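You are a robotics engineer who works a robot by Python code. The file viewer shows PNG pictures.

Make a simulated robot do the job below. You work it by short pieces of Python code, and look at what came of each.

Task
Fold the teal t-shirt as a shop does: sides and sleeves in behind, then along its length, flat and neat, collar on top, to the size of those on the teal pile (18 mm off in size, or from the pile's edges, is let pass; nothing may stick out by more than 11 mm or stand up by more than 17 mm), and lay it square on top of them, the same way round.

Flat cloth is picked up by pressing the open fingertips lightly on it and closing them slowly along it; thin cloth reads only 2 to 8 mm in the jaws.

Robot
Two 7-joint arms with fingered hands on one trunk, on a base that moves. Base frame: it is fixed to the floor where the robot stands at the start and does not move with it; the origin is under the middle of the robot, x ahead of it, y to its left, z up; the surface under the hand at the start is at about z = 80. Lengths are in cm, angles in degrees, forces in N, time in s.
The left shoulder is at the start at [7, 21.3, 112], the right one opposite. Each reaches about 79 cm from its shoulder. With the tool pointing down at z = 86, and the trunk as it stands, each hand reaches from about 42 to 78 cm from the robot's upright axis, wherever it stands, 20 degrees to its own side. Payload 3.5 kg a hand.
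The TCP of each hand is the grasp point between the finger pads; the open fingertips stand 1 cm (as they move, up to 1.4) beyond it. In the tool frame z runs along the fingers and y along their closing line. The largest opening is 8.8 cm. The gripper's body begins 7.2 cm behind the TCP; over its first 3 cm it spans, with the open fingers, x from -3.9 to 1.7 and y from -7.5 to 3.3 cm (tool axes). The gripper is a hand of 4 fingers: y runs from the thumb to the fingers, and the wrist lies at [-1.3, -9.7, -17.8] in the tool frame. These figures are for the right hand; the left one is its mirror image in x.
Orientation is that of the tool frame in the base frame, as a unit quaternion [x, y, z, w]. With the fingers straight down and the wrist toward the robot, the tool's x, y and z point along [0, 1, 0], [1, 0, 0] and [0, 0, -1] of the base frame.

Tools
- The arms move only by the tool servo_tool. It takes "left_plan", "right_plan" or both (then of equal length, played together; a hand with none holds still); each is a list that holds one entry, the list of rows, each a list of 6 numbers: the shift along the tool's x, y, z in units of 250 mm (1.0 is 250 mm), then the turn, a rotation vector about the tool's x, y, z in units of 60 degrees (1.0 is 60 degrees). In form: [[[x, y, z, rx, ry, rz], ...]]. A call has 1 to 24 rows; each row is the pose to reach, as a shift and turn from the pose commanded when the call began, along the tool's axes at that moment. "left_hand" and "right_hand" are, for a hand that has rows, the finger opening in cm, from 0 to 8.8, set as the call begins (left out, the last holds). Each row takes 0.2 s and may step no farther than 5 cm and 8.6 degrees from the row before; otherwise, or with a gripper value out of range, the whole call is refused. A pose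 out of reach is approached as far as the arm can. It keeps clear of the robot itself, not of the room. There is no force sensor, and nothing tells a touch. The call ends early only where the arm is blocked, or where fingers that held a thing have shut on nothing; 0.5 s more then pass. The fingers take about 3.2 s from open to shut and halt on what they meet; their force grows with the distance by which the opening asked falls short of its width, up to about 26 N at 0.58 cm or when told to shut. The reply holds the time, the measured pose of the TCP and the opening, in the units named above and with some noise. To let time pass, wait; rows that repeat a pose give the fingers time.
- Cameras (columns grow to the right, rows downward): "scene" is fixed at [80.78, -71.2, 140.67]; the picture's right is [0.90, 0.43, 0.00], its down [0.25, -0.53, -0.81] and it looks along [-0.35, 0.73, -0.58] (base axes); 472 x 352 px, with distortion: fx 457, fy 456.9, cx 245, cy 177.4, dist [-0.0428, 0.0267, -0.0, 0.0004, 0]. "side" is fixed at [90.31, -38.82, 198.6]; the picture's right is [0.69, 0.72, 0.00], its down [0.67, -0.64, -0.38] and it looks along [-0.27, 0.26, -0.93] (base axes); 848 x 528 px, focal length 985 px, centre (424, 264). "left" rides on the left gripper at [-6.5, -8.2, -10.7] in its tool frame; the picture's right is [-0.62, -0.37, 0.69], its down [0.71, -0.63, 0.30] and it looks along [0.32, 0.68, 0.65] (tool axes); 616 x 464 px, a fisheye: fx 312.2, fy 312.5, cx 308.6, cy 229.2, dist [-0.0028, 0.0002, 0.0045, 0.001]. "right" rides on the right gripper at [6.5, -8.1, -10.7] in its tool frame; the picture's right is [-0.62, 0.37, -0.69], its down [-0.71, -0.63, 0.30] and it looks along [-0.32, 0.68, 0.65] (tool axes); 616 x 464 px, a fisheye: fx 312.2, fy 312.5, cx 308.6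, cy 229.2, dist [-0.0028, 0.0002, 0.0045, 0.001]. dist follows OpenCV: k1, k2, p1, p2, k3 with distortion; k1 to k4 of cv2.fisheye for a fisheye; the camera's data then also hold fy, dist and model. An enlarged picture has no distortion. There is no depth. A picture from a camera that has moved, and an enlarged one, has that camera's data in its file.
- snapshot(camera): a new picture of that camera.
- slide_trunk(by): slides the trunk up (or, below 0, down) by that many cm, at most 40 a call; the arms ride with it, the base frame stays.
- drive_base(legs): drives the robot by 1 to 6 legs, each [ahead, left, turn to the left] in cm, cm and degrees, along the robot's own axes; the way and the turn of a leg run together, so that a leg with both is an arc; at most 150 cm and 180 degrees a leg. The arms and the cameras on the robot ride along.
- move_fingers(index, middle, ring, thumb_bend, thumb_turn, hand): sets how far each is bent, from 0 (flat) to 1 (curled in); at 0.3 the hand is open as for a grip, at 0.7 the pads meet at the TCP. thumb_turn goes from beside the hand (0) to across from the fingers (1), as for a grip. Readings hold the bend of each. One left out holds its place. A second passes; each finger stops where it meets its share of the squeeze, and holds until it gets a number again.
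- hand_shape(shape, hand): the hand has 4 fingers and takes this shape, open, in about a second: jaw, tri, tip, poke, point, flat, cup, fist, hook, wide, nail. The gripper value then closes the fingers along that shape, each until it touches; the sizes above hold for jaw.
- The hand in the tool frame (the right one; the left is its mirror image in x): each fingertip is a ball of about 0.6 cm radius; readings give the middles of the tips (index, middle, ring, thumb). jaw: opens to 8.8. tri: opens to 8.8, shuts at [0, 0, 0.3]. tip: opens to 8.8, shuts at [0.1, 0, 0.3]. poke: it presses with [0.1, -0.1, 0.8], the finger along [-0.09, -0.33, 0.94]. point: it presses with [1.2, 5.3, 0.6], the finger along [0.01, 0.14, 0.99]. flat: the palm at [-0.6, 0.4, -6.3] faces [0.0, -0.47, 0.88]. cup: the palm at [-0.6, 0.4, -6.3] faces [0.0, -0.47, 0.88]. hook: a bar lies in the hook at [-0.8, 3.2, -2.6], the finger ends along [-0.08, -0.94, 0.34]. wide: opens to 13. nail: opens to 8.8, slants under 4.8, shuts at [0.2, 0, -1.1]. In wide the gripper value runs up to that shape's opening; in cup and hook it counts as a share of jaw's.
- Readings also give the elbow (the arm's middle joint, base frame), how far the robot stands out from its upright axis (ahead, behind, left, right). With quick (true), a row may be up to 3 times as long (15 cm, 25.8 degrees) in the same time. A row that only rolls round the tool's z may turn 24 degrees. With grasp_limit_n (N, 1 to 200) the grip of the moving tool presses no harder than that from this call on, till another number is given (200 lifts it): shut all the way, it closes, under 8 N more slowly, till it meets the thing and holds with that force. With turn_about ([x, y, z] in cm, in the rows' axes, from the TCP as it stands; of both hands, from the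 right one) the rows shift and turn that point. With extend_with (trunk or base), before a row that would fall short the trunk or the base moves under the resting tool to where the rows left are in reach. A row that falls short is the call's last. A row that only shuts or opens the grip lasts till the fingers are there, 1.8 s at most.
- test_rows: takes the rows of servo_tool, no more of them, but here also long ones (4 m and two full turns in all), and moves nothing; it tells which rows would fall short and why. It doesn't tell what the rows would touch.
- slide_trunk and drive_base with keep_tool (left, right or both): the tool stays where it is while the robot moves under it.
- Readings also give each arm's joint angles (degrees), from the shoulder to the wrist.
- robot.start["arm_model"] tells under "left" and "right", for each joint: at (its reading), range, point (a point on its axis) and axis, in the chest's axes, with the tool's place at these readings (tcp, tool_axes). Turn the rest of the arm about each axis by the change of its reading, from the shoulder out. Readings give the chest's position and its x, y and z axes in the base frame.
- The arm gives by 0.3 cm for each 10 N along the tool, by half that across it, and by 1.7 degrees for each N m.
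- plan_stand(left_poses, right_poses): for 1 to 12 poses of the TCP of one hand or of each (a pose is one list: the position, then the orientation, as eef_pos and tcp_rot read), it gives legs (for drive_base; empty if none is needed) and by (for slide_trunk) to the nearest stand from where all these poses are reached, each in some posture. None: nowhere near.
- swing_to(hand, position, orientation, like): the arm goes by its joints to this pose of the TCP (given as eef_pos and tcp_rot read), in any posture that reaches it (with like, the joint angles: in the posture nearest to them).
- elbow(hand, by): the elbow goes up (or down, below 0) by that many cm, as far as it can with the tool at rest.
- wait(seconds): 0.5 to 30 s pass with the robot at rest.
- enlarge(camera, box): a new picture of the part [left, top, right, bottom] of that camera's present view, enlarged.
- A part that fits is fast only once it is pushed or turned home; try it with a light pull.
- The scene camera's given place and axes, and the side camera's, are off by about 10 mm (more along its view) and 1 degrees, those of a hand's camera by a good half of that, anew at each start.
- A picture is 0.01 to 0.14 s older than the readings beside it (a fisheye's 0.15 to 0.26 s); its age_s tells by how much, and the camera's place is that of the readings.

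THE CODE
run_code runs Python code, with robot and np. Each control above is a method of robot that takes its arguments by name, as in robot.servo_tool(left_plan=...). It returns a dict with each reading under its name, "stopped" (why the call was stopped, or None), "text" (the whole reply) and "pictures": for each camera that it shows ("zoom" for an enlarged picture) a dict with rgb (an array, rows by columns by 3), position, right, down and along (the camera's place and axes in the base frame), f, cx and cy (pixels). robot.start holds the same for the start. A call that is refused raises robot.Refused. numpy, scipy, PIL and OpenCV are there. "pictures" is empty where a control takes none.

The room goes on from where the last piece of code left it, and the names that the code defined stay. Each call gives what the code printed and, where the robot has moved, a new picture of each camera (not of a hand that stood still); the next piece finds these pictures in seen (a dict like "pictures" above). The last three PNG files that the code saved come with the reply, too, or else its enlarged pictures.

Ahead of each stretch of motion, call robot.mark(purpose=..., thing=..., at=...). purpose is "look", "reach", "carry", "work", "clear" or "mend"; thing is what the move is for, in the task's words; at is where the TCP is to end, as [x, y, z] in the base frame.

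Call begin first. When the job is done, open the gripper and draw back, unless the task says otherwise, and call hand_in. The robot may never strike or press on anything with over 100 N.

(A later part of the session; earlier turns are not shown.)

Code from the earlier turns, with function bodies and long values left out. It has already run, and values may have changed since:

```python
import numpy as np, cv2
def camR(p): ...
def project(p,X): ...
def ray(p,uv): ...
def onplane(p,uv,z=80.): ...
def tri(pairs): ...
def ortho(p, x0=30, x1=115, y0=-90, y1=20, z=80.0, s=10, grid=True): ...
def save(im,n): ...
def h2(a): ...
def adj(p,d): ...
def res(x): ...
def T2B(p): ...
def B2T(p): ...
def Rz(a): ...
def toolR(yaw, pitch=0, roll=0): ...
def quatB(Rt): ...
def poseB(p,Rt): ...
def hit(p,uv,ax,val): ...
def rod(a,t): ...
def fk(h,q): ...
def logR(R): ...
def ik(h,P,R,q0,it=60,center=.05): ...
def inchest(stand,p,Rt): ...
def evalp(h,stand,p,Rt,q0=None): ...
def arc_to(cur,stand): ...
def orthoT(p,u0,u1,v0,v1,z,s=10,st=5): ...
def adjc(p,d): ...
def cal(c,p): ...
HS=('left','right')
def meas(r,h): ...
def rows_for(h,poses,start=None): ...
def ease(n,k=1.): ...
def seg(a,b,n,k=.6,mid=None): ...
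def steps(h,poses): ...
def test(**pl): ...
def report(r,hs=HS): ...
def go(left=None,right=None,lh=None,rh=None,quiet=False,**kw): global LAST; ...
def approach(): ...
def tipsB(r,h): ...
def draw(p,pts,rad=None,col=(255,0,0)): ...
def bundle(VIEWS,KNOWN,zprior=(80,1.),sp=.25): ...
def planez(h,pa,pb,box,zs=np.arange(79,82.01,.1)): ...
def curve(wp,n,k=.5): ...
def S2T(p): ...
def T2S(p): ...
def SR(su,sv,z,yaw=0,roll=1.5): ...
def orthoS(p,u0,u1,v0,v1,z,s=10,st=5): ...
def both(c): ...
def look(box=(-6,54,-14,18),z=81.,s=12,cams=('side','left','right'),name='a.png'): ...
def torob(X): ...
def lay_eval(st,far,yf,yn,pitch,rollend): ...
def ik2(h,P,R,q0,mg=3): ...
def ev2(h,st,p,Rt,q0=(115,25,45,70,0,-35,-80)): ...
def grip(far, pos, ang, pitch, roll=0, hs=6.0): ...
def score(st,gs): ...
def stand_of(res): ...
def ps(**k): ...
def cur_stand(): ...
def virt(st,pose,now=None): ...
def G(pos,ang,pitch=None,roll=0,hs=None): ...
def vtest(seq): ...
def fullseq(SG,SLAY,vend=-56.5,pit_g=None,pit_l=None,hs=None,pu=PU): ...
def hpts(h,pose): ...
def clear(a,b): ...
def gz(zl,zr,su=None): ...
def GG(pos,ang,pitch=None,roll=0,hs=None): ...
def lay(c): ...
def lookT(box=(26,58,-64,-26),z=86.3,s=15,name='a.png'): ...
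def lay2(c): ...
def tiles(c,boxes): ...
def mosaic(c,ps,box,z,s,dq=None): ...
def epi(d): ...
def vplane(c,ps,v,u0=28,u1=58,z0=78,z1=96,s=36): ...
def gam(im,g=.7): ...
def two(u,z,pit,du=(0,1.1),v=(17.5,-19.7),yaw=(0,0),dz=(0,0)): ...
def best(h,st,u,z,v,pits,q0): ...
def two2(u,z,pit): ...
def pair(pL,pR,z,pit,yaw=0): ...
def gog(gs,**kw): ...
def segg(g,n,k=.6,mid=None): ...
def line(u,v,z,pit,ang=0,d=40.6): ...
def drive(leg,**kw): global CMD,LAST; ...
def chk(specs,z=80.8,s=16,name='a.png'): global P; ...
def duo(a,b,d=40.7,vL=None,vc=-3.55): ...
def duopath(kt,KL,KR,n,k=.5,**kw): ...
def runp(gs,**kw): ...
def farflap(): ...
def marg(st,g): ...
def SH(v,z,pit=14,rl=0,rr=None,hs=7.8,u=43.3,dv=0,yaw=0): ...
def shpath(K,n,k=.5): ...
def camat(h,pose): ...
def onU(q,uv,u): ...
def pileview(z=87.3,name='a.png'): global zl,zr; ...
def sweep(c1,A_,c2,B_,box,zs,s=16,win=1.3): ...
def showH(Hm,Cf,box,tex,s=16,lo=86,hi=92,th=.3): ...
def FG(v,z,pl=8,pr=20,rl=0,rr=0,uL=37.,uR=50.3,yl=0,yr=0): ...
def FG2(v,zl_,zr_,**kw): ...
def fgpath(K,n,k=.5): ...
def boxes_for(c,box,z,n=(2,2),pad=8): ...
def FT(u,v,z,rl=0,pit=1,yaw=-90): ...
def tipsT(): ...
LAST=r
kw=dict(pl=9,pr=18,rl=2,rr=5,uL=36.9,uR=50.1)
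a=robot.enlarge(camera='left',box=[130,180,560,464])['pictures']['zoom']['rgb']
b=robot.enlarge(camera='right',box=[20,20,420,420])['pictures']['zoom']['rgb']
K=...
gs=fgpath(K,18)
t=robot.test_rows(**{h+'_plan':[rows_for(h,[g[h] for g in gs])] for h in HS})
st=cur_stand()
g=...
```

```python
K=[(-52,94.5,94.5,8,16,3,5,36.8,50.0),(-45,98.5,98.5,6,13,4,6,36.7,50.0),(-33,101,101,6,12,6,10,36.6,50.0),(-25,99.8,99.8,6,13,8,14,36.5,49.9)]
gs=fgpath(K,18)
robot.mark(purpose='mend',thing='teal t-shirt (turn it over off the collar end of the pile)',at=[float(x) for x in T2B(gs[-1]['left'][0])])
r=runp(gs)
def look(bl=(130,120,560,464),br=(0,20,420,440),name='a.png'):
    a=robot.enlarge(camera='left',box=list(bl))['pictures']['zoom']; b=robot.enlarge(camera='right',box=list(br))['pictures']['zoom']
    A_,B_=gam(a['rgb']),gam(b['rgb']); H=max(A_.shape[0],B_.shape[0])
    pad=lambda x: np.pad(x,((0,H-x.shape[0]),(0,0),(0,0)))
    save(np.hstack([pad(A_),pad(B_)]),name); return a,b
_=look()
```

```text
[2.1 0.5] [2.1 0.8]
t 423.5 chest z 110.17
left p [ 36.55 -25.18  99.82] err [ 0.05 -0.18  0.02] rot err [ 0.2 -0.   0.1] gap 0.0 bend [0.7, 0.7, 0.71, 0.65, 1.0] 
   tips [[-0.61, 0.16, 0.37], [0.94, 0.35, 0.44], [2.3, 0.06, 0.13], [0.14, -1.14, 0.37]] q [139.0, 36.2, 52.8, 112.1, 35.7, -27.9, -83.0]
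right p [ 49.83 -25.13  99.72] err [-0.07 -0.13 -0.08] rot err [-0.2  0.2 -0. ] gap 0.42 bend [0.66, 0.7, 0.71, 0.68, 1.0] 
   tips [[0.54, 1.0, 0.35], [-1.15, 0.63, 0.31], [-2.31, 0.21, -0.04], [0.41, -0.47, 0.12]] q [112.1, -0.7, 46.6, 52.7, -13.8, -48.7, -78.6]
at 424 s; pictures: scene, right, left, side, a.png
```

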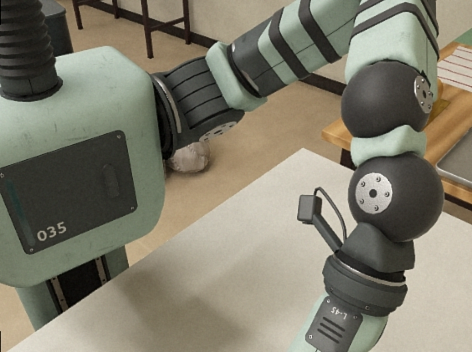

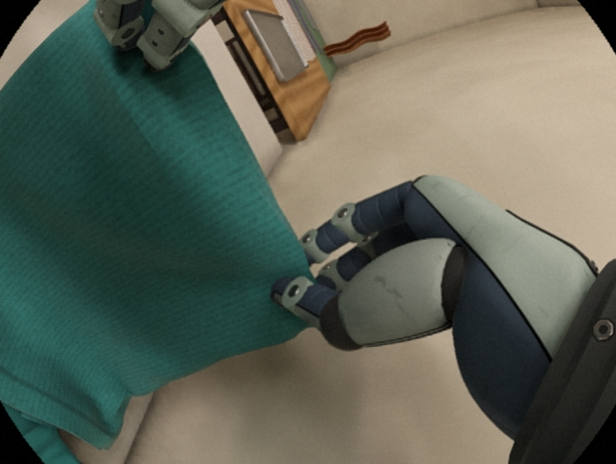

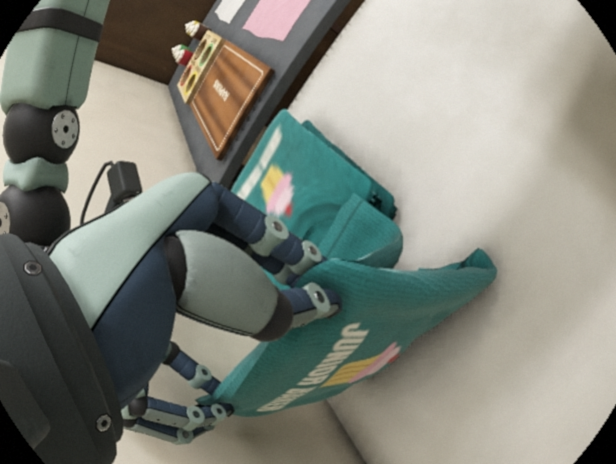

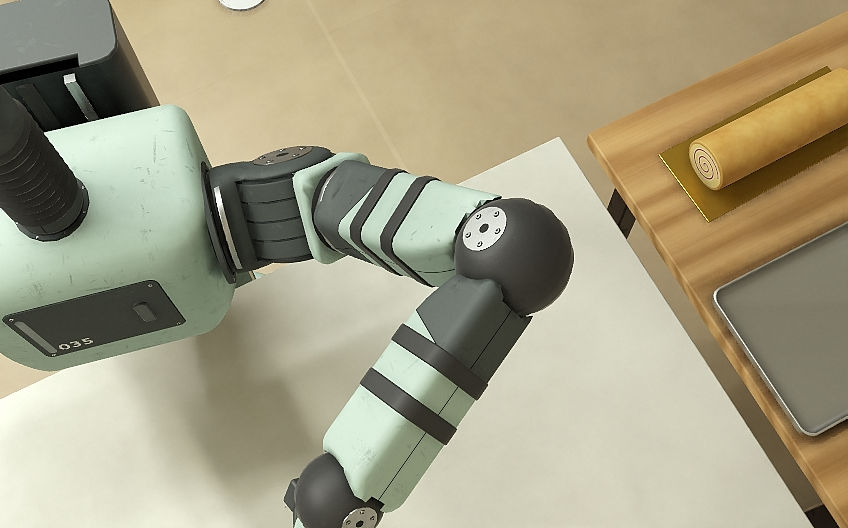

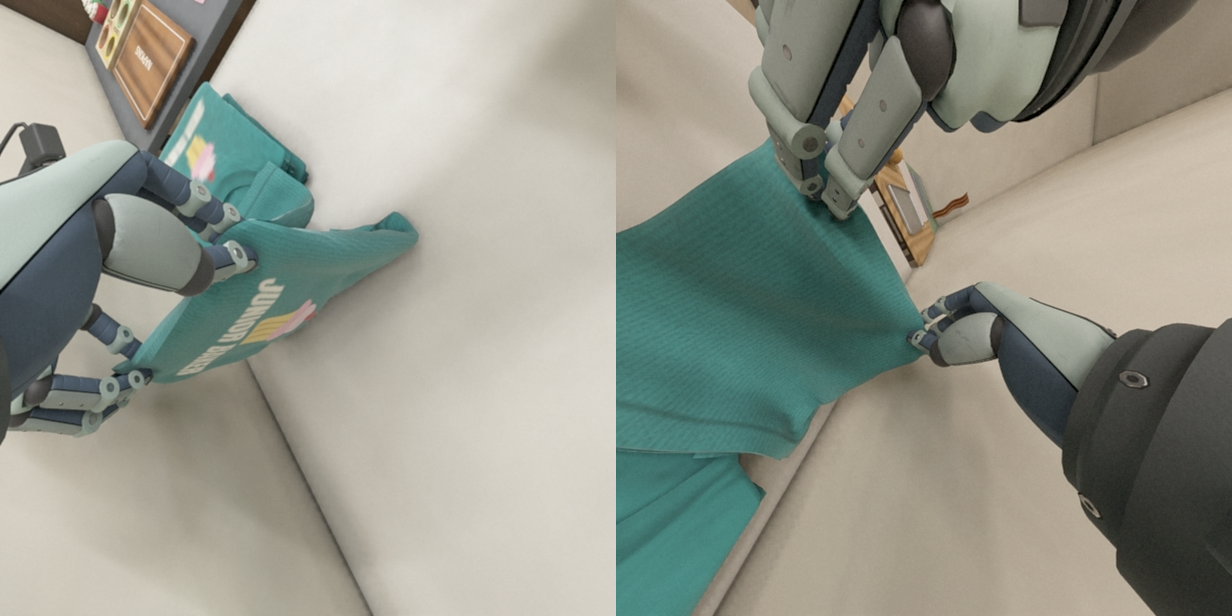

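```python
a=robot.enlarge(camera='left',box=[310,170,520,380])['pictures']['zoom']; save(gam(a['rgb']),'a.png')
b=robot.enlarge(camera='left',box=[420,225,510,315])['pictures']['zoom']; save(gam(b['rgb']),'b.png')
c=robot.enlarge(camera='right',box=[0,290,200,464])['pictures']['zoom']; save(gam(c['rgb']),'c.png')
q=cal('left',robot.snapshot(camera='left')['pictures']['left'])
print('cam',B2T(q['position']).round(1))
for uv,z in [((496,273),81),((480,250),81),((355,196),87.3),((401,240),87),((380,372),84)]:
    print(uv,z,B2T(onplane(q,np.array([uv],float),z)).round(1))
```

```text
cam [ 28.9 -17.8 110.9]
(496, 273) 81 [[ 32.2 -22.4  81. ]]
(480, 250) 81 [[ 31.9 -25.1  81. ]]
(355, 196) 87.3 [[ 35.8 -36.1  87.3]]
(401, 240) 87 [[ 35.5 -29.4  87. ]]
(380, 372) 84 [[ 46.7 -22.4  84. ]]
at 424 s; pictures: a.png, b.png, c.png
```

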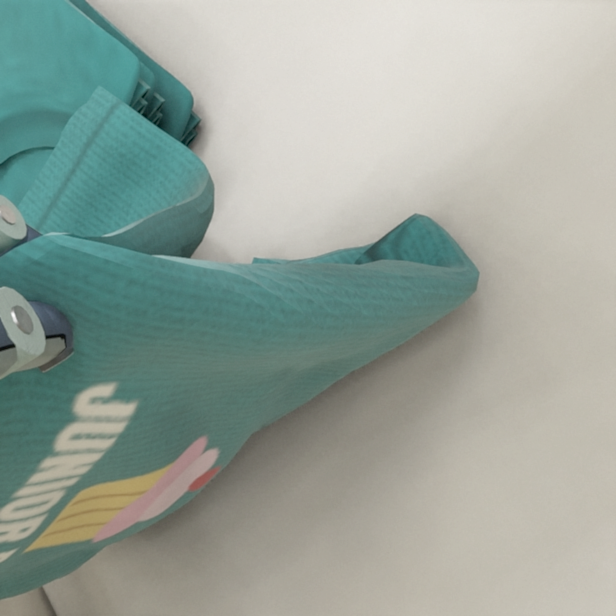

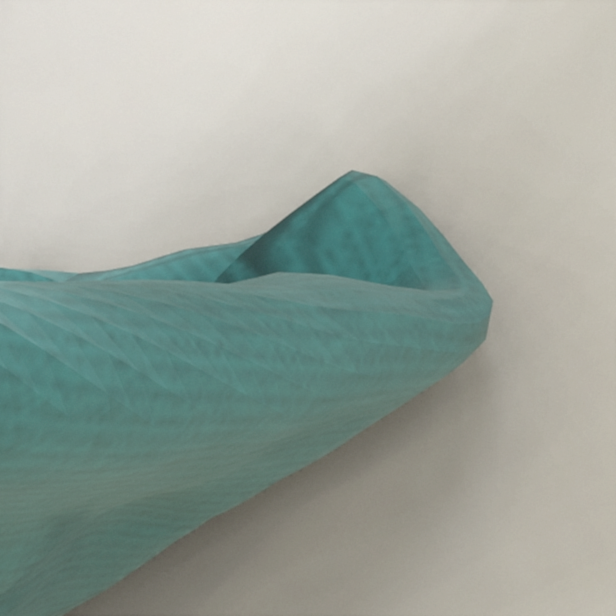

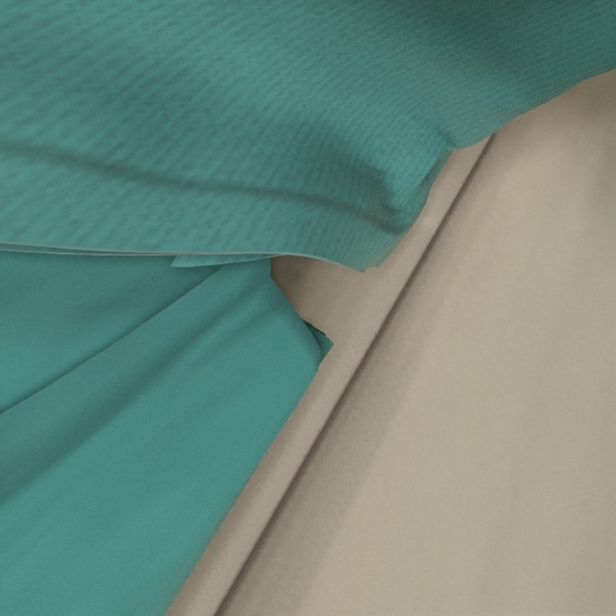

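```python
print('cherry')
qa=cal('left',a)
for z in (82.5,83.5,84.5): print(z,B2T(onplane(qa,np.array([[205,478]],float),z)).round(1))
print('J bottom-left / top-left')
for uv,z in [((76,392),94),((114,385),92.5),((134,404),92)]: print(uv,B2T(onplane(qa,np.array([uv],float),z)).round(1))
print('near edge')
for uv,z in [((50,234),100.3),((150,256),96),((250,264),92),((380,260),85),((440,266),83),((478,272),81.5),((417,214),81),((417,214),83),((252,258),85),((252,258),88)]: print(uv,z,B2T(onplane(qa,np.array([uv],float),z)).round(1))
qc=cal('right',c); print('rcam',B2T(qc['position']).round(1))
for uv,z in [((365,272),87),((365,272),88),((333,346),85.3),((455,150),86),((455,150),88)]: print(uv,z,B2T(onplane(qc,np.array([uv],float),z)).round(1))
d=robot.enlarge(camera='left',box=[200,250,440,464])['pictures']['zoom']; save(gam(d['rgb']),'a.png')
e=robot.enlarge(camera='right',box=[0,60,330,464])['pictures']['zoom']; save(gam(e['rgb']),'b.png')
```

```text
cherry
82.5 [[ 45.3 -22.9  82.5]]
83.5 [[ 44.7 -22.7  83.5]]
84.5 [[ 44.1 -22.5  84.5]]
J bottom-left / top-left
(76, 392) [[ 40.6 -24.8  94. ]]
(114, 385) [[ 40.3 -24.7  92.5]]
(134, 404) [[ 40.4 -24.   92. ]]
near edge
(50, 234) 100.3 [[ 34.8 -24.8 100.3]]
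(150, 256) 96 [[ 35.2 -25.   96. ]]
(250, 264) 92 [[ 34.7 -24.5  92. ]]
(380, 260) 85 [[ 33.4 -24.   85. ]]
(440, 266) 83 [[ 32.5 -23.   83. ]]
(478, 272) 81.5 [[ 32.  -22.4  81.5]]
(417, 214) 81 [[ 31.9 -25.3  81. ]]
(417, 214) 83 [[ 31.7 -24.8  83. ]]
(252, 258) 85 [[ 36.6 -27.1  85. ]]
(252, 258) 88 [[ 35.7 -26.   88. ]]
rcam [ 41.3 -35.  106.2]
(365, 272) 87 [[ 51.6 -34.3  87. ]]
(365, 272) 88 [[ 51.1 -34.3  88. ]]
(333, 346) 85.3 [[ 53.1 -36.1  85.3]]
(455, 150) 86 [[ 52.6 -29.6  86. ]]
(455, 150) 88 [[ 51.5 -30.2  88. ]]
at 424 s; pictures: a.png, b.png
```

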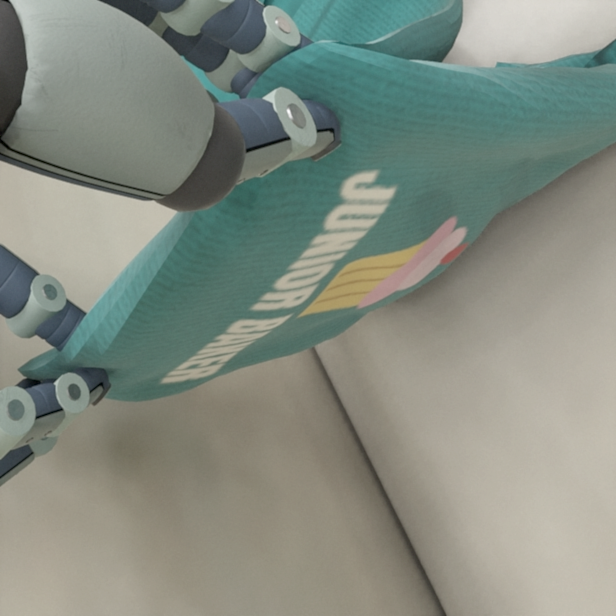

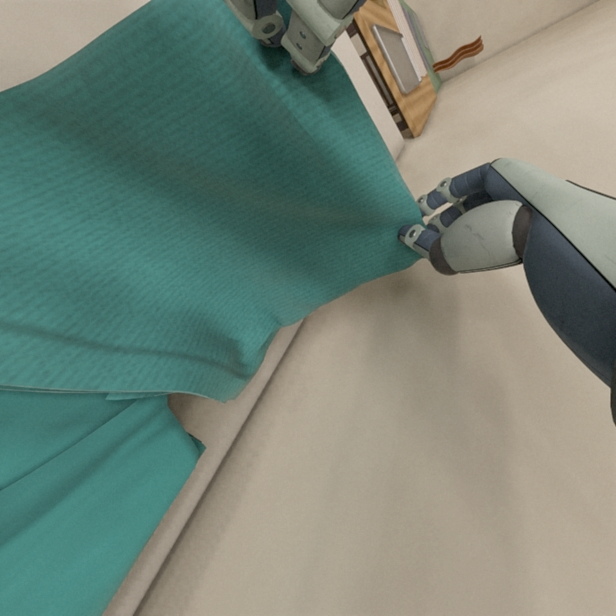

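```python
K=[(-25,99.8,99.8,6,13,8,14,36.5,49.9),(-19,96.5,96.5,8,15,12,19,36.5,49.9),(-13,91.5,91.5,9,17,16,24,36.5,49.9)]
gs=fgpath(K,12)
print([round(clear(x['left'],x['right']),1) for x in gs])
robot.mark(purpose='mend',thing='teal t-shirt (bring the hem end off the pile)',at=[float(x) for x in T2B(gs[-1]['left'][0])])
r=runp(gs)
_=look(bl=(250,60,560,400),br=(0,60,380,464))
```

```text
[3.9, 3.9, 3.9, 3.8, 3.7, 3.7, 3.6, 3.6, 3.5, 3.5, 3.5, 3.5]
[1.5 0.9] [1.5 1.2]
t 426.5 chest z 110.17
left p [ 36.52 -13.15  91.45] err [ 0.02 -0.15 -0.05] rot err [0.  0.1 0. ] gap 0.0 bend [0.7, 0.7, 0.71, 0.65, 1.0] 
   tips [[-0.56, 0.19, 0.27], [0.88, 0.32, 0.49], [2.3, 0.06, 0.13], [0.07, -1.33, 0.38]] q [140.7, 49.3, 38.3, 121.4, 41.0, -18.3, -101.2]
right p [ 49.83 -13.08  91.48] err [-0.07 -0.08 -0.02] rot err [ 0.   0.1 -0.3] gap 0.4 bend [0.66, 0.69, 0.71, 0.68, 0.99] 
   tips [[0.72, 1.0, 0.34], [-0.75, 0.64, 0.44], [-2.31, 0.21, -0.04], [0.53, -0.48, 0.09]] q [96.2, -13.1, 48.9, 43.9, -17.8, -32.8, -81.9]
at 427 s; pictures: scene, right, left, side, a.png
```

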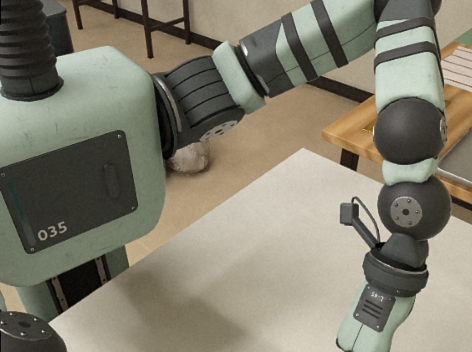

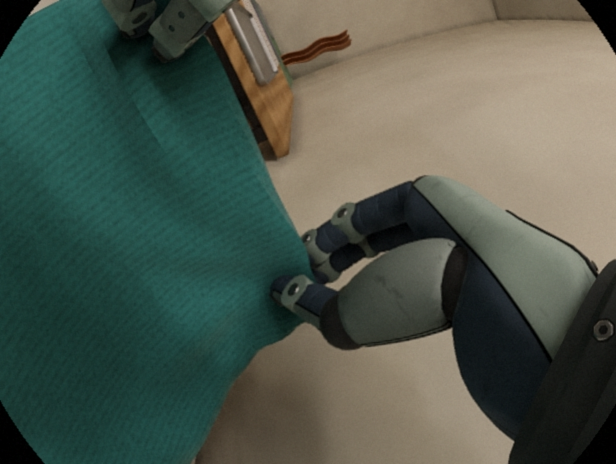

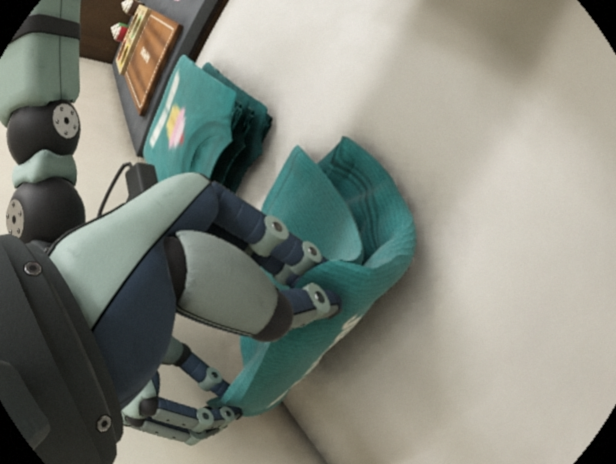

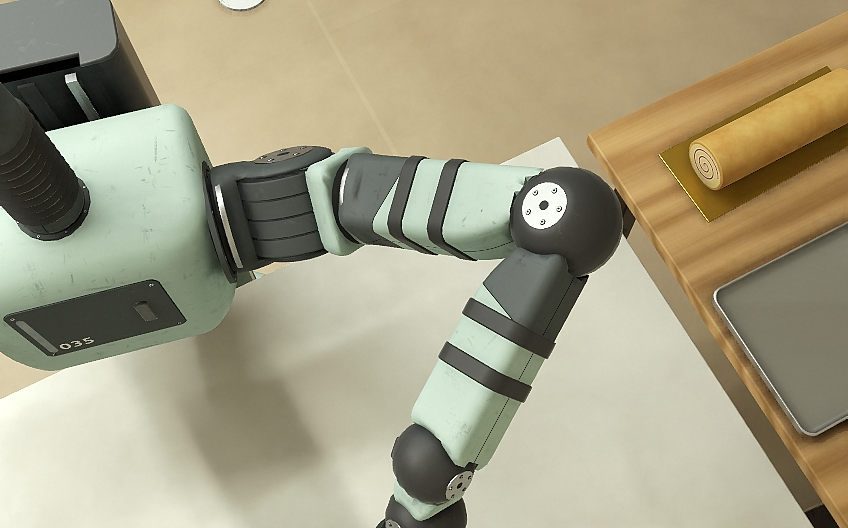

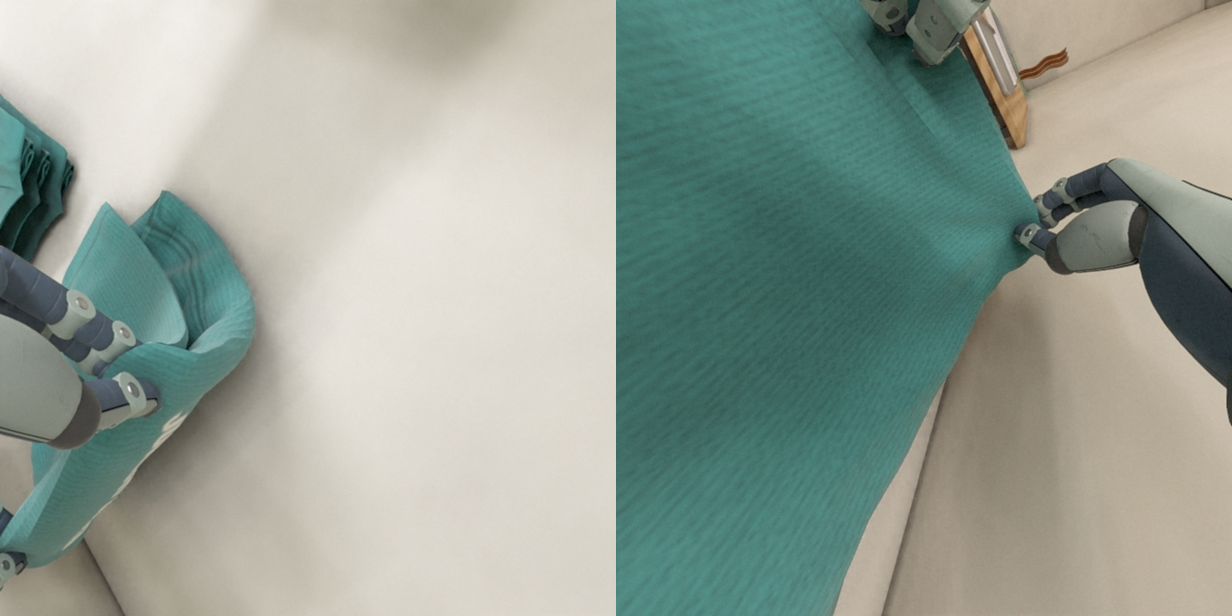

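```python
a=robot.enlarge(camera='left',box=[250,115,440,305])['pictures']['zoom']; save(gam(a['rgb']),'a.png')
pL=robot.snapshot(camera='left')['pictures']['left']; pR=robot.snapshot(camera='right')['pictures']['right']
qL=cal('left',pL); qR=cal('right',pR); print(B2T(qL['position']).round(1),B2T(qR['position']).round(1))
bx=(26,58,-38,-6)
m,_=mosaic('left',[pL,a],bx,81.5,18)
i1=orthoT(qL,*bx,81.5,18); i2=orthoT(qR,*bx,82.5,18)
save(gam(np.hstack([i1,i2])),'b.png')
for uv,z in [((345,136),81),((345,136),82),((415,240),82),((415,240),84),((298,146),82.5),((298,146),84),((361,255),85),((385,170),81.5)]: print(uv,z,B2T(onplane(qL,np.array([uv],float),z)).round(1))
```

```text
[ 28.4  -7.2 103.1] [ 40.7 -23.6  95.5]
(345, 136) 81 [[ 31.8 -24.6  81. ]]
(345, 136) 82 [[ 31.7 -23.8  82. ]]
(415, 240) 82 [[ 34.2 -13.4  82. ]]
(415, 240) 84 [[ 33.6 -12.8  84. ]]
(298, 146) 82.5 [[ 35.1 -27.5  82.5]]
(298, 146) 84 [[ 34.6 -26.   84. ]]
(361, 255) 85 [[ 36.8 -14.8  85. ]]
(385, 170) 81.5 [[ 31.9 -19.   81.5]]
at 431 s; pictures: a.png, b.png
```

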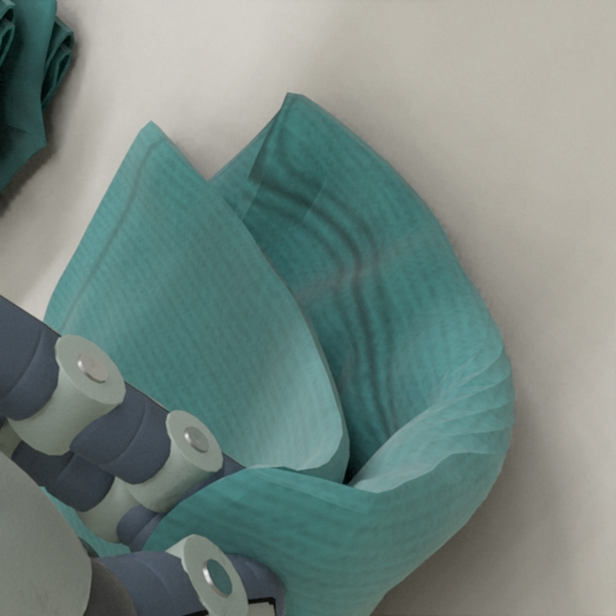

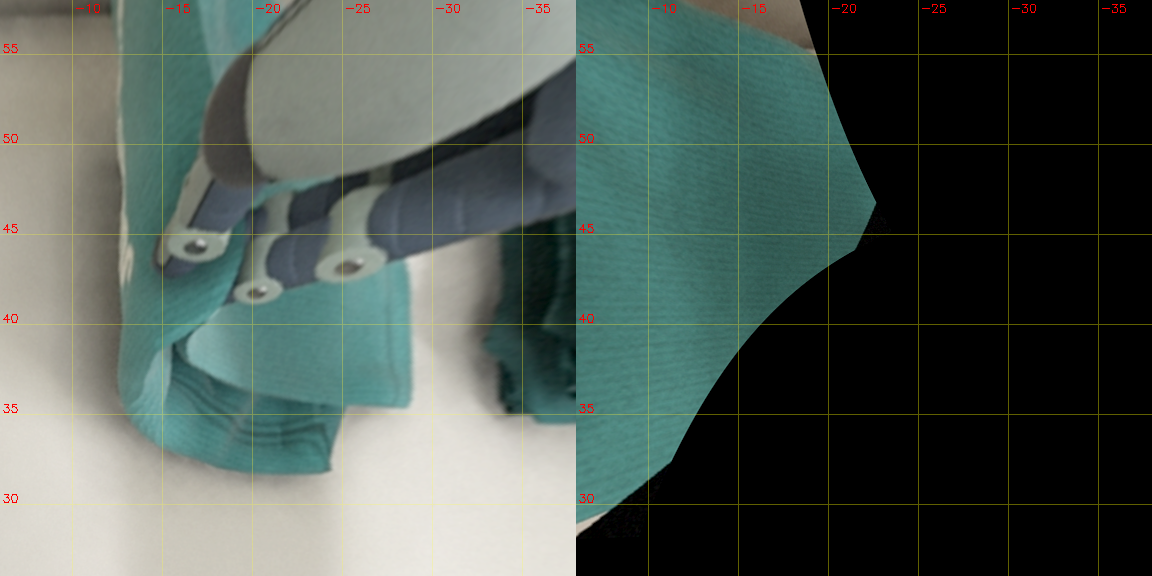

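```python
print(cur_stand()); print({k:v for k,v in LAST.items() if 'stand' in k or 'out' in k or 'base' in k or 'elbow' in k})
poses={'now':FG(-13,91.5,9,17,16,24,36.5,49.9),'lay':FG(-9.5,85,9,17,0,5,36.5,49.9),'hem':FG(-27,81.8,9,18,0,0,37,50.3),'top':FG(-5,100,6,12,0,5,37,50.3),'end':FG(17,82.5,9,18,10,20,37,50.3)}
for st in [(-9.6,-8,0,110.2),(-9.6,-8,0,105),(-9.6,-5,0,107),(-9.6,-5,5,107),(-9.6,-8,5,107),(-9.6,-8,8,107),(-11,-4,4,107),(-9.6,-12,10,107)]:
    print(st,{k:np.round(marg(st,g)).astype(int).tolist() for k,g in poses.items()})
```

```text
(np.float64(-9.61433931918657), np.float64(-24.868946086546234), -12.349999999999998, np.float64(110.17))
{'left_elbow': [73.5, -8.32, 124.71], 'right_elbow': [58.81, -62.98, 111.3], "left joints allow a turn about the tool's z of": [100.0, -180.0], "right joints allow a turn about the tool's z of": [80.0, -10.0], 'stands out': [60.0, 26.0, 50.0, 28.0]}
(-9.6, -8, 0, 110.2) {'now': [31, 49], 'lay': [40, 38], 'hem': [18, 44], 'top': [42, 35], 'end': [38, -1]}
(-9.6, -8, 0, 105) {'now': [31, 52], 'lay': [38, 40], 'hem': [19, 45], 'top': [41, 33], 'end': [33, 3]}
(-9.6, -5, 0, 107) {'now': [26, 53], 'lay': [40, 42], 'hem': [12, 47], 'top': [43, 38], 'end': [35, 11]}
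(-9.6, -5, 5, 107) {'now': [19, 52], 'lay': [36, 47], 'hem': [4, 45], 'top': [44, 46], 'end': [38, 21]}
(-9.6, -8, 5, 107) {'now': [24, 53], 'lay': [40, 45], 'hem': [11, 49], 'top': [45, 42], 'end': [38, 14]}
(-9.6, -8, 8, 107) {'now': [20, 51], 'lay': [36, 49], 'hem': [6, 46], 'top': [44, 48], 'end': [40, 21]}
(-11, -4, 4, 107) {'now': [17, 53], 'lay': [34, 44], 'hem': [0, 47], 'top': [42, 43], 'end': [40, 19]}
(-9.6, -12, 10, 107) {'now': [24, 52], 'lay': [38, 48], 'hem': [12, 46], 'top': [46, 45], 'end': [39, 14]}
at 431 s; pictures: none, as the robot has not moved
```

```python
leg,tgt=arc_to(LAST['robot x, y, heading'],(-10.3,-8,5)); print(leg)
robot.mark(purpose='mend',thing='teal t-shirt (lay it on the table to refold the near flap)',at=[float(x) for x in T2B([36.5,-9.5,85])])
r=drive(leg,keep_tool='both'); report(r)
_=look(bl=(250,60,560,400),br=(0,60,380,464))
```

```text
[-1.35, 16.89, 17.35]
None t 435.7 [ -9.82  -7.72   5.05 110.18] {'left': (array([ 36.6, -12.8,  91.5]), 0.0), 'right': (array([ 49.9, -12.7,  91.5]), 0.4)}
left p [ 36.59 -12.78  91.52] err [0. 0. 0.] rot err [0. 0. 0.] gap 0.0 bend [0.7, 0.7, 0.71, 0.65, 1.0] 
   tips [[-0.56, 0.19, 0.27], [0.86, 0.27, 0.39], [2.3, 0.06, 0.13], [0.07, -1.33, 0.38]] q [123.0, -1.8, 58.3, 88.7, 32.0, -25.2, -85.4]
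right p [ 49.87 -12.7   91.47] err [0. 0. 0.] rot err [0. 0. 0.] gap 0.4 bend [0.66, 0.69, 0.71, 0.68, 0.99] 
   tips [[0.72, 1.0, 0.34], [-0.75, 0.64, 0.44], [-2.31, 0.21, -0.04], [0.53, -0.48, 0.09]] q [112.4, 36.3, 34.6, 83.8, -22.3, -29.6, -95.7]
at 436 s; pictures: scene, right, left, side, a.png
```

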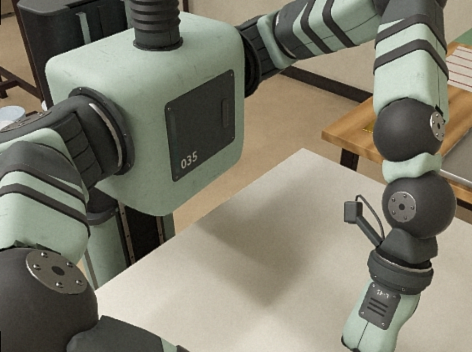

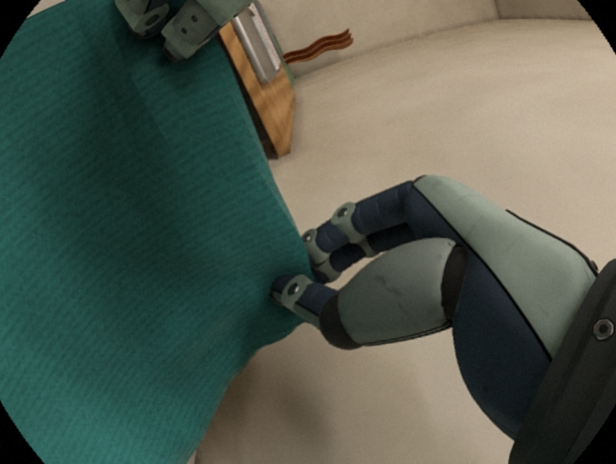

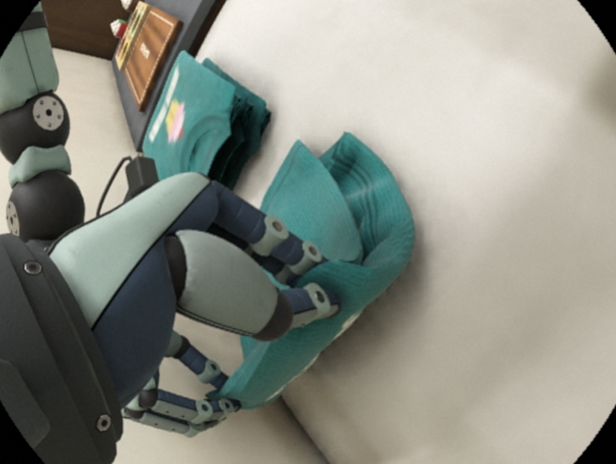

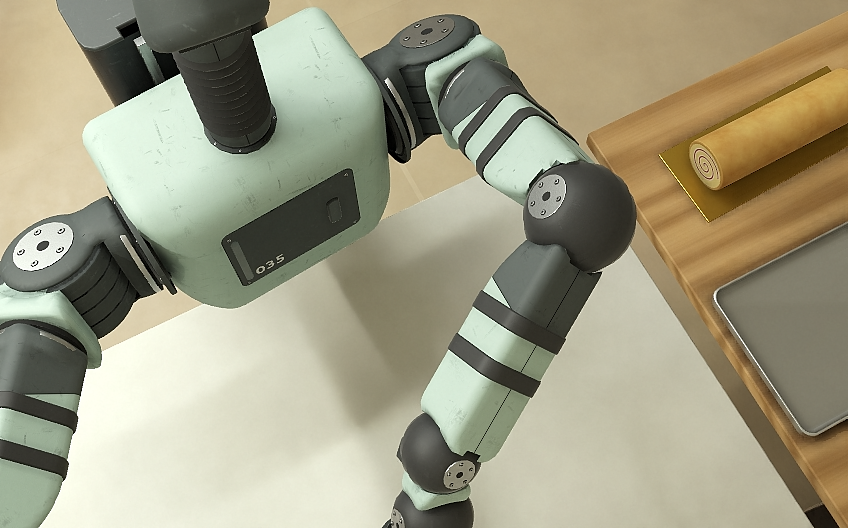

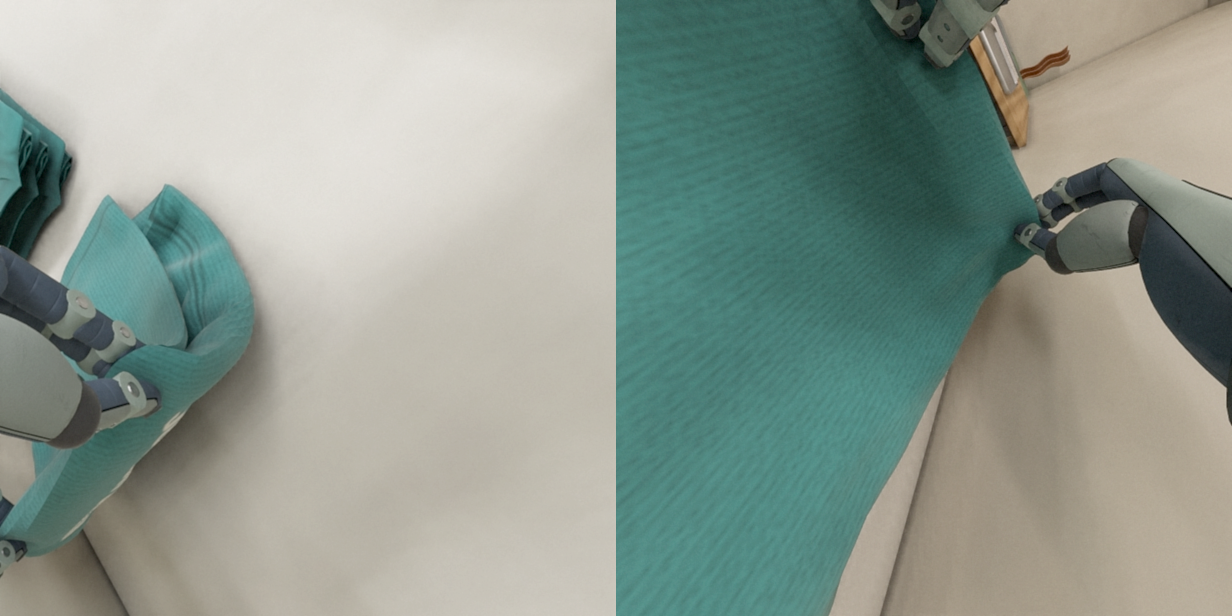

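```python
g=FG(-10.3,85.6,9,17,6,8,36.5,49.9)
r=runp(segg(g,6,mid={'left':(36.5,-11,89),'right':(49.9,-11,89)}))
robot.mark(purpose='clear',thing='fold of the teal t-shirt',at=[float(x) for x in T2B([36.5,-10.3,87])])
r=gog(segg(FG(-10.3,86.4,9,17,6,8,36.5,49.9),4),lh=3.2,rh=3.2,quiet=True)
g=FG(-24,93,9,18,0,0,37,50.2)
robot.mark(purpose='reach',thing='hem of the teal t-shirt',at=[float(x) for x in T2B(g['left'][0])])
r=runp(segg(g,10,mid={'left':(36.6,-12,94),'right':(50,-12,94)}))
chk([('left',(26,58,-36,2)),('right',(26,58,-36,2))],z=82,s=16)
```

```text
[1.4 2.2] [1.4 3.5]
t 442.2 chest z 110.19
left p [ 36.48 -10.08  85.63] err [-0.02  0.22  0.03] rot err [0.1 0.1 0.3] gap 0.0 bend [0.7, 0.7, 0.71, 0.65, 1.0] 
   tips [[-0.56, 0.19, 0.27], [0.93, 0.35, 0.59], [2.3, 0.06, 0.13], [0.09, -1.18, 0.25]] q [113.9, 8.8, 53.9, 96.5, 21.0, -14.2, -91.8]
right p [ 49.94 -10.06  85.64] err [0.04 0.24 0.04] rot err [-0.1 -0.3  0.1] gap 0.4 bend [0.66, 0.69, 0.71, 0.68, 0.99] 
   tips [[0.72, 1.0, 0.34], [-0.64, 0.57, 0.4], [-2.31, 0.21, -0.04], [0.53, -0.48, 0.09]] q [112.8, 23.1, 29.9, 82.1, -12.9, -22.5, -96.2]
[2.2 0.8] [2.2 1.1]
t 446.2 chest z 110.27
left p [ 36.98 -23.82  92.99] err [-0.02  0.18 -0.01] rot err [ 0.3 -0.  -0.1] gap 3.34 bend [0.55, 0.55, 0.56, 0.54, 1.0] 
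   tips [[-0.5, 2.25, 0.3], [0.92, 2.14, 0.33], [2.29, 2.18, 0.03], [0.02, -2.26, 0.18]] q [115.7, -8.2, 63.9, 78.3, 22.8, -21.4, -81.7]
right p [ 50.21 -23.77  93.03] err [0.01 0.23 0.03] rot err [-0.1 -0.  -0. ] gap 3.25 bend [0.55, 0.55, 0.56, 0.55, 1.0] 
   tips [[0.52, 2.19, 0.27], [-0.93, 2.26, 0.3], [-2.32, 2.14, -0.04], [0.0, -2.26, 0.39]] q [130.4, 33.3, 18.8, 85.2, -7.0, -37.4, -102.8]
at 446 s; pictures: scene, right, left, side, a.png
```

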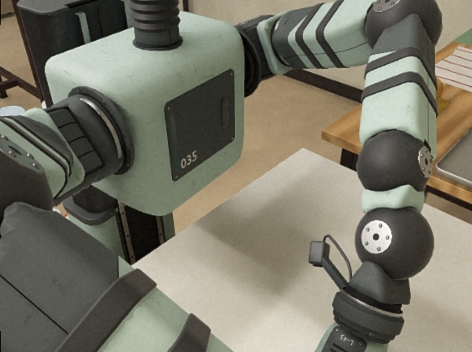

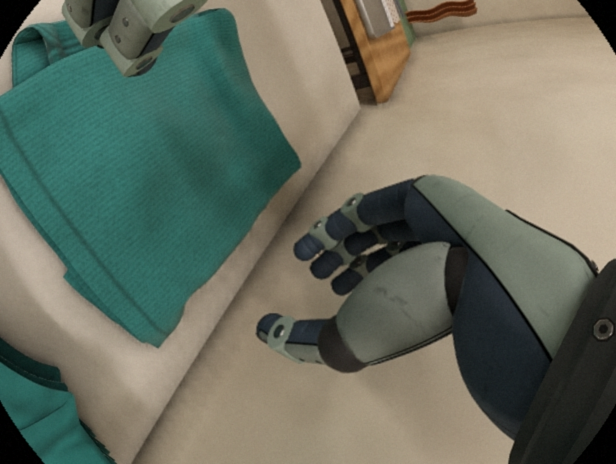

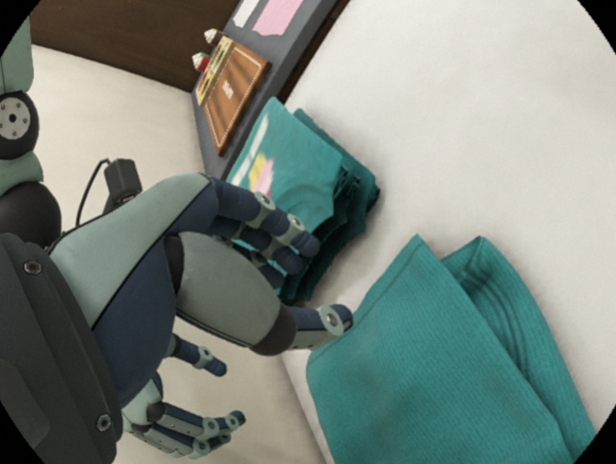

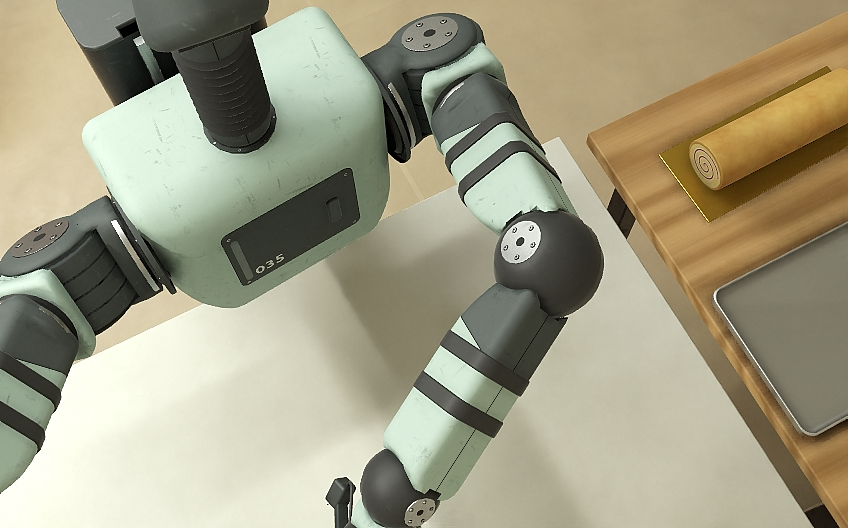

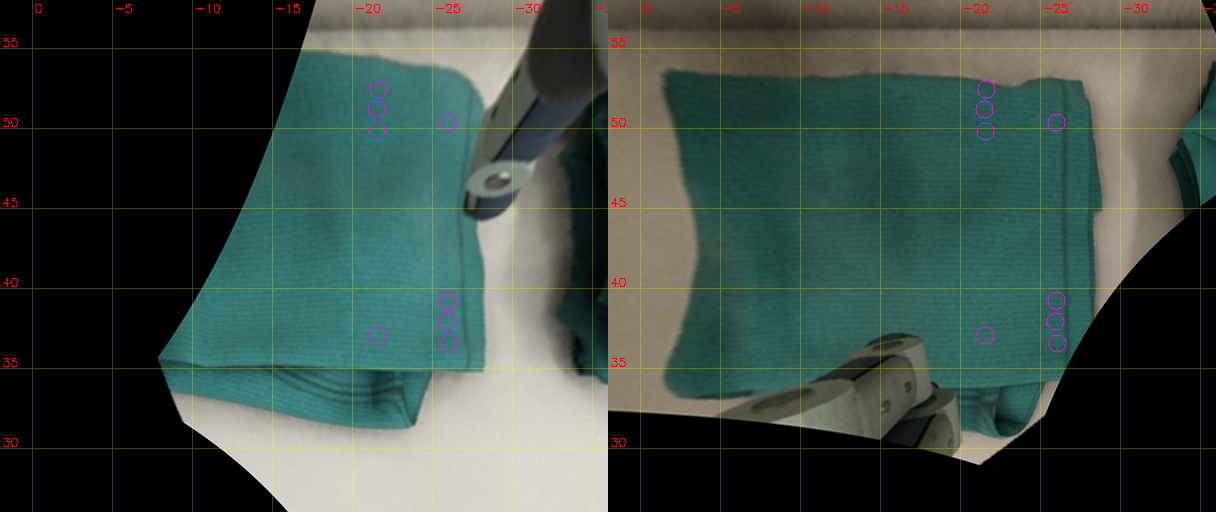

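```python
a=robot.enlarge(camera='right',box=[0,170,220,390])['pictures']['zoom']; save(gam(a['rgb'],.6),'a.png')
b=robot.enlarge(camera='right',box=[0,0,140,140])['pictures']['zoom']; save(gam(b['rgb'],.6),'b.png')
c=robot.enlarge(camera='left',box=[340,210,560,430])['pictures']['zoom']; save(gam(c['rgb']),'c.png')
pL=robot.snapshot(camera='left')['pictures']['left']; pR=robot.snapshot(camera='right')['pictures']['right']
qL=cal('left',pL); qR=cal('right',pR)
for nm,l,r_ in [('shoulder corner',(481,236),(17,30))]:
    X,e=tri([(qL,l),(qR,r_)]); print(nm,B2T(X).round(1),e)
for uv in [(157,347),(66,280),(20,200),(0,165)]:
    print(uv,[B2T(onplane(qR,np.array([uv],float),z)).round(1)[0].tolist() for z in (81,82)])
```

```text
shoulder corner [ 31.1 -23.7  82.5] [3.1961195113515344, 3.1619128373854837]
(157, 347) [[53.5, -27.4, 81.0], [52.8, -27.6, 82.0]]
(66, 280) [[45.3, -28.7, 81.0], [45.1, -28.9, 82.0]]
(20, 200) [[39.9, -28.0, 81.0], [40.0, -28.2, 82.0]]
(0, 165) [[37.5, -27.9, 81.0], [37.7, -28.1, 82.0]]
at 446 s; pictures: a.png, b.png, c.png
```

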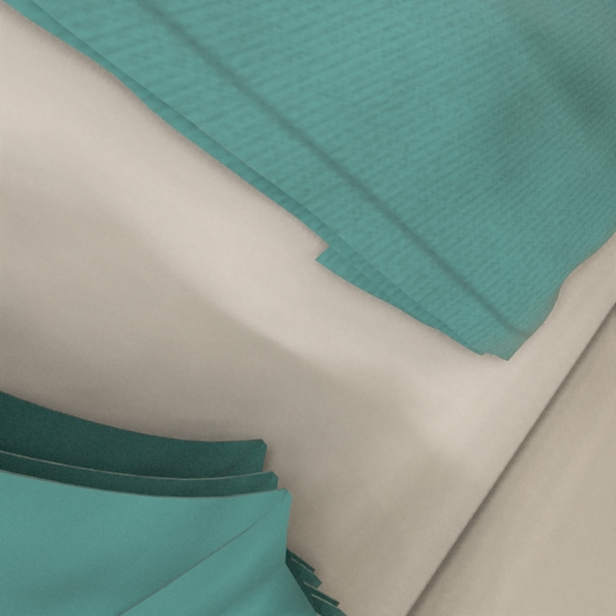

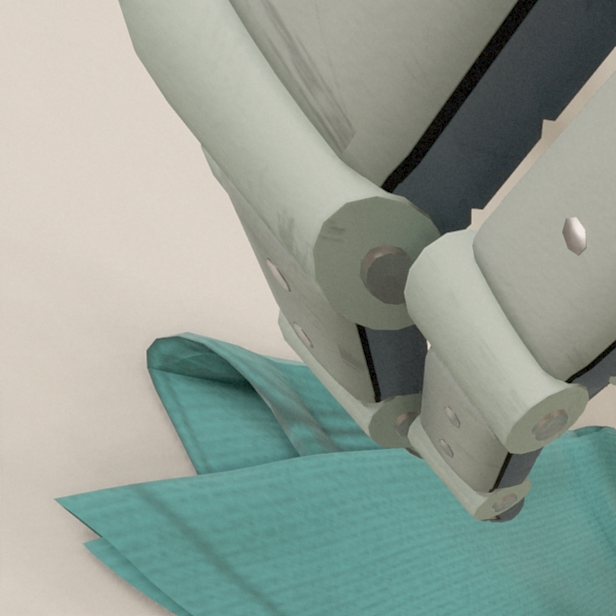

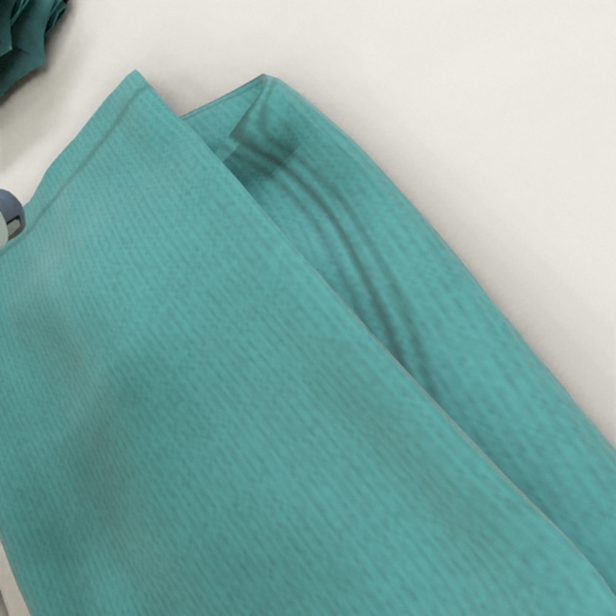

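```python
def pile_clear(g):
    o=[]
    for h in HS:
        P_,r_=hpts(h,g[h]); lo=np.array([33.3,-58.7,70]); hi=np.array([53,-33.5,86.3])
        d=np.linalg.norm(np.maximum(0,np.maximum(lo-P_,P_-hi)),axis=1)-r_; o.append((round(float(d.min()),1),int(d.argmin()),'wall',round(float(57.4-(P_[:,0]+r_).max()),1)))
    return o
kw=dict(pl=6,pr=10,rl=4,rr=2,uL=36.6,uR=50.9)
g=FG2(-27.7,81.45,81.5,**kw); print(pile_clear(g),clear(g['left'],g['right']),marg(cur_stand(),g))
gs=segg(g,9,mid={'left':(36.6,-27.7,89),'right':(50.9,-27.7,89)})
t=robot.test_rows(**{h+'_plan':[rows_for(h,[x[h] for x in gs])] for h in HS}); print([l for l in t['text'].split('\n') if 'fingertips' not in l])
```

```text
[(0.4, 7, 'wall', 16.2), (0.1, 12, 'wall', 2.8)] 4.535668131594743 [np.float64(3.000039019353121), np.float64(49.91281678165998)]
['every row is in reach']
at 446 s; pictures: scene, side
```

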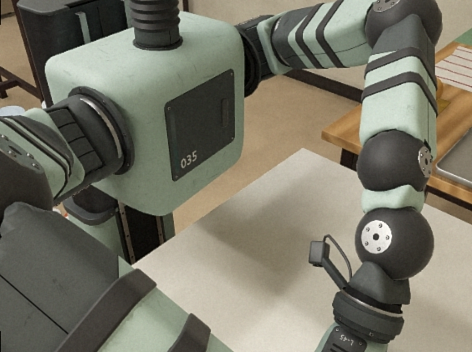

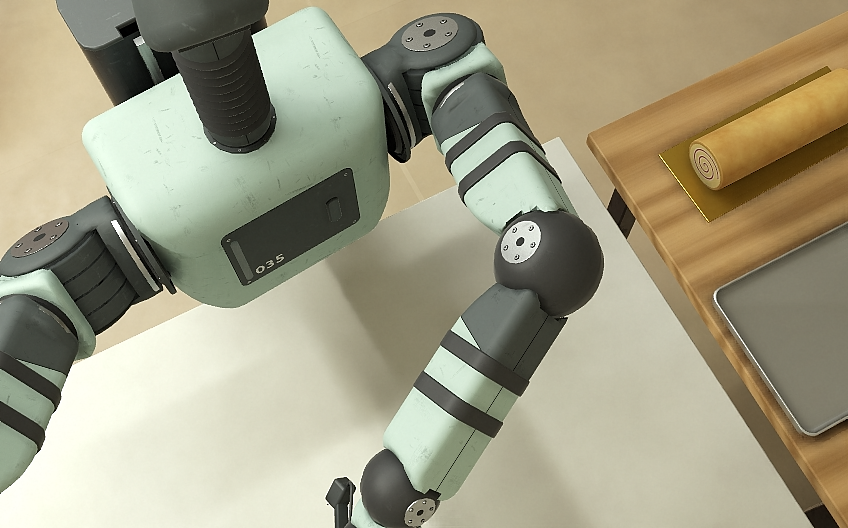

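```python
kw=dict(pl=8,pr=10,rl=1,rr=1,uL=36.6,uR=50.9)
g=FG2(-27.8,81.45,81.5,**kw); print(pile_clear(g),marg(cur_stand(),g))
robot.mark(purpose='reach',thing='hem of the teal t-shirt',at=[float(x) for x in T2B(g['left'][0])])
r=runp(segg(g,10,mid={'left':(36.6,-27.8,89),'right':(50.9,-27.8,89)}))
_=look(bl=(240,190,440,390),br=(180,190,380,390))
```

```text
[(0.5, 7, 'wall', 16.7), (0.0, 12, 'wall', 2.8)] [np.float64(6.647535729765487), np.float64(49.36123455995462)]
[1.7 0.2] [1.6 1.1]
t 448.7 chest z 110.28
left p [ 36.55 -27.68  81.62] err [-0.05  0.12  0.17] rot err [ 0.2 -0.2 -0.2] gap 3.36 bend [0.55, 0.55, 0.56, 0.54, 1.0] 
   tips [[-0.5, 2.25, 0.3], [0.92, 2.14, 0.33], [2.29, 2.18, 0.03], [0.02, -2.26, 0.18]] q [100.4, -19.4, 56.5, 64.7, 19.2, -16.9, -85.9]
right p [ 50.94 -27.49  81.89] err [0.04 0.31 0.39] rot err [ 0.1 -0.4  0.1] gap 3.25 bend [0.56, 0.55, 0.56, 0.55, 1.0] 
   tips [[0.59, 2.12, 0.29], [-0.93, 2.26, 0.3], [-2.32, 2.14, -0.04], [0.0, -2.26, 0.39]] q [108.4, 33.7, 21.6, 66.7, -13.7, -45.6, -103.3]
at 449 s; pictures: scene, right, left, side, a.png
```

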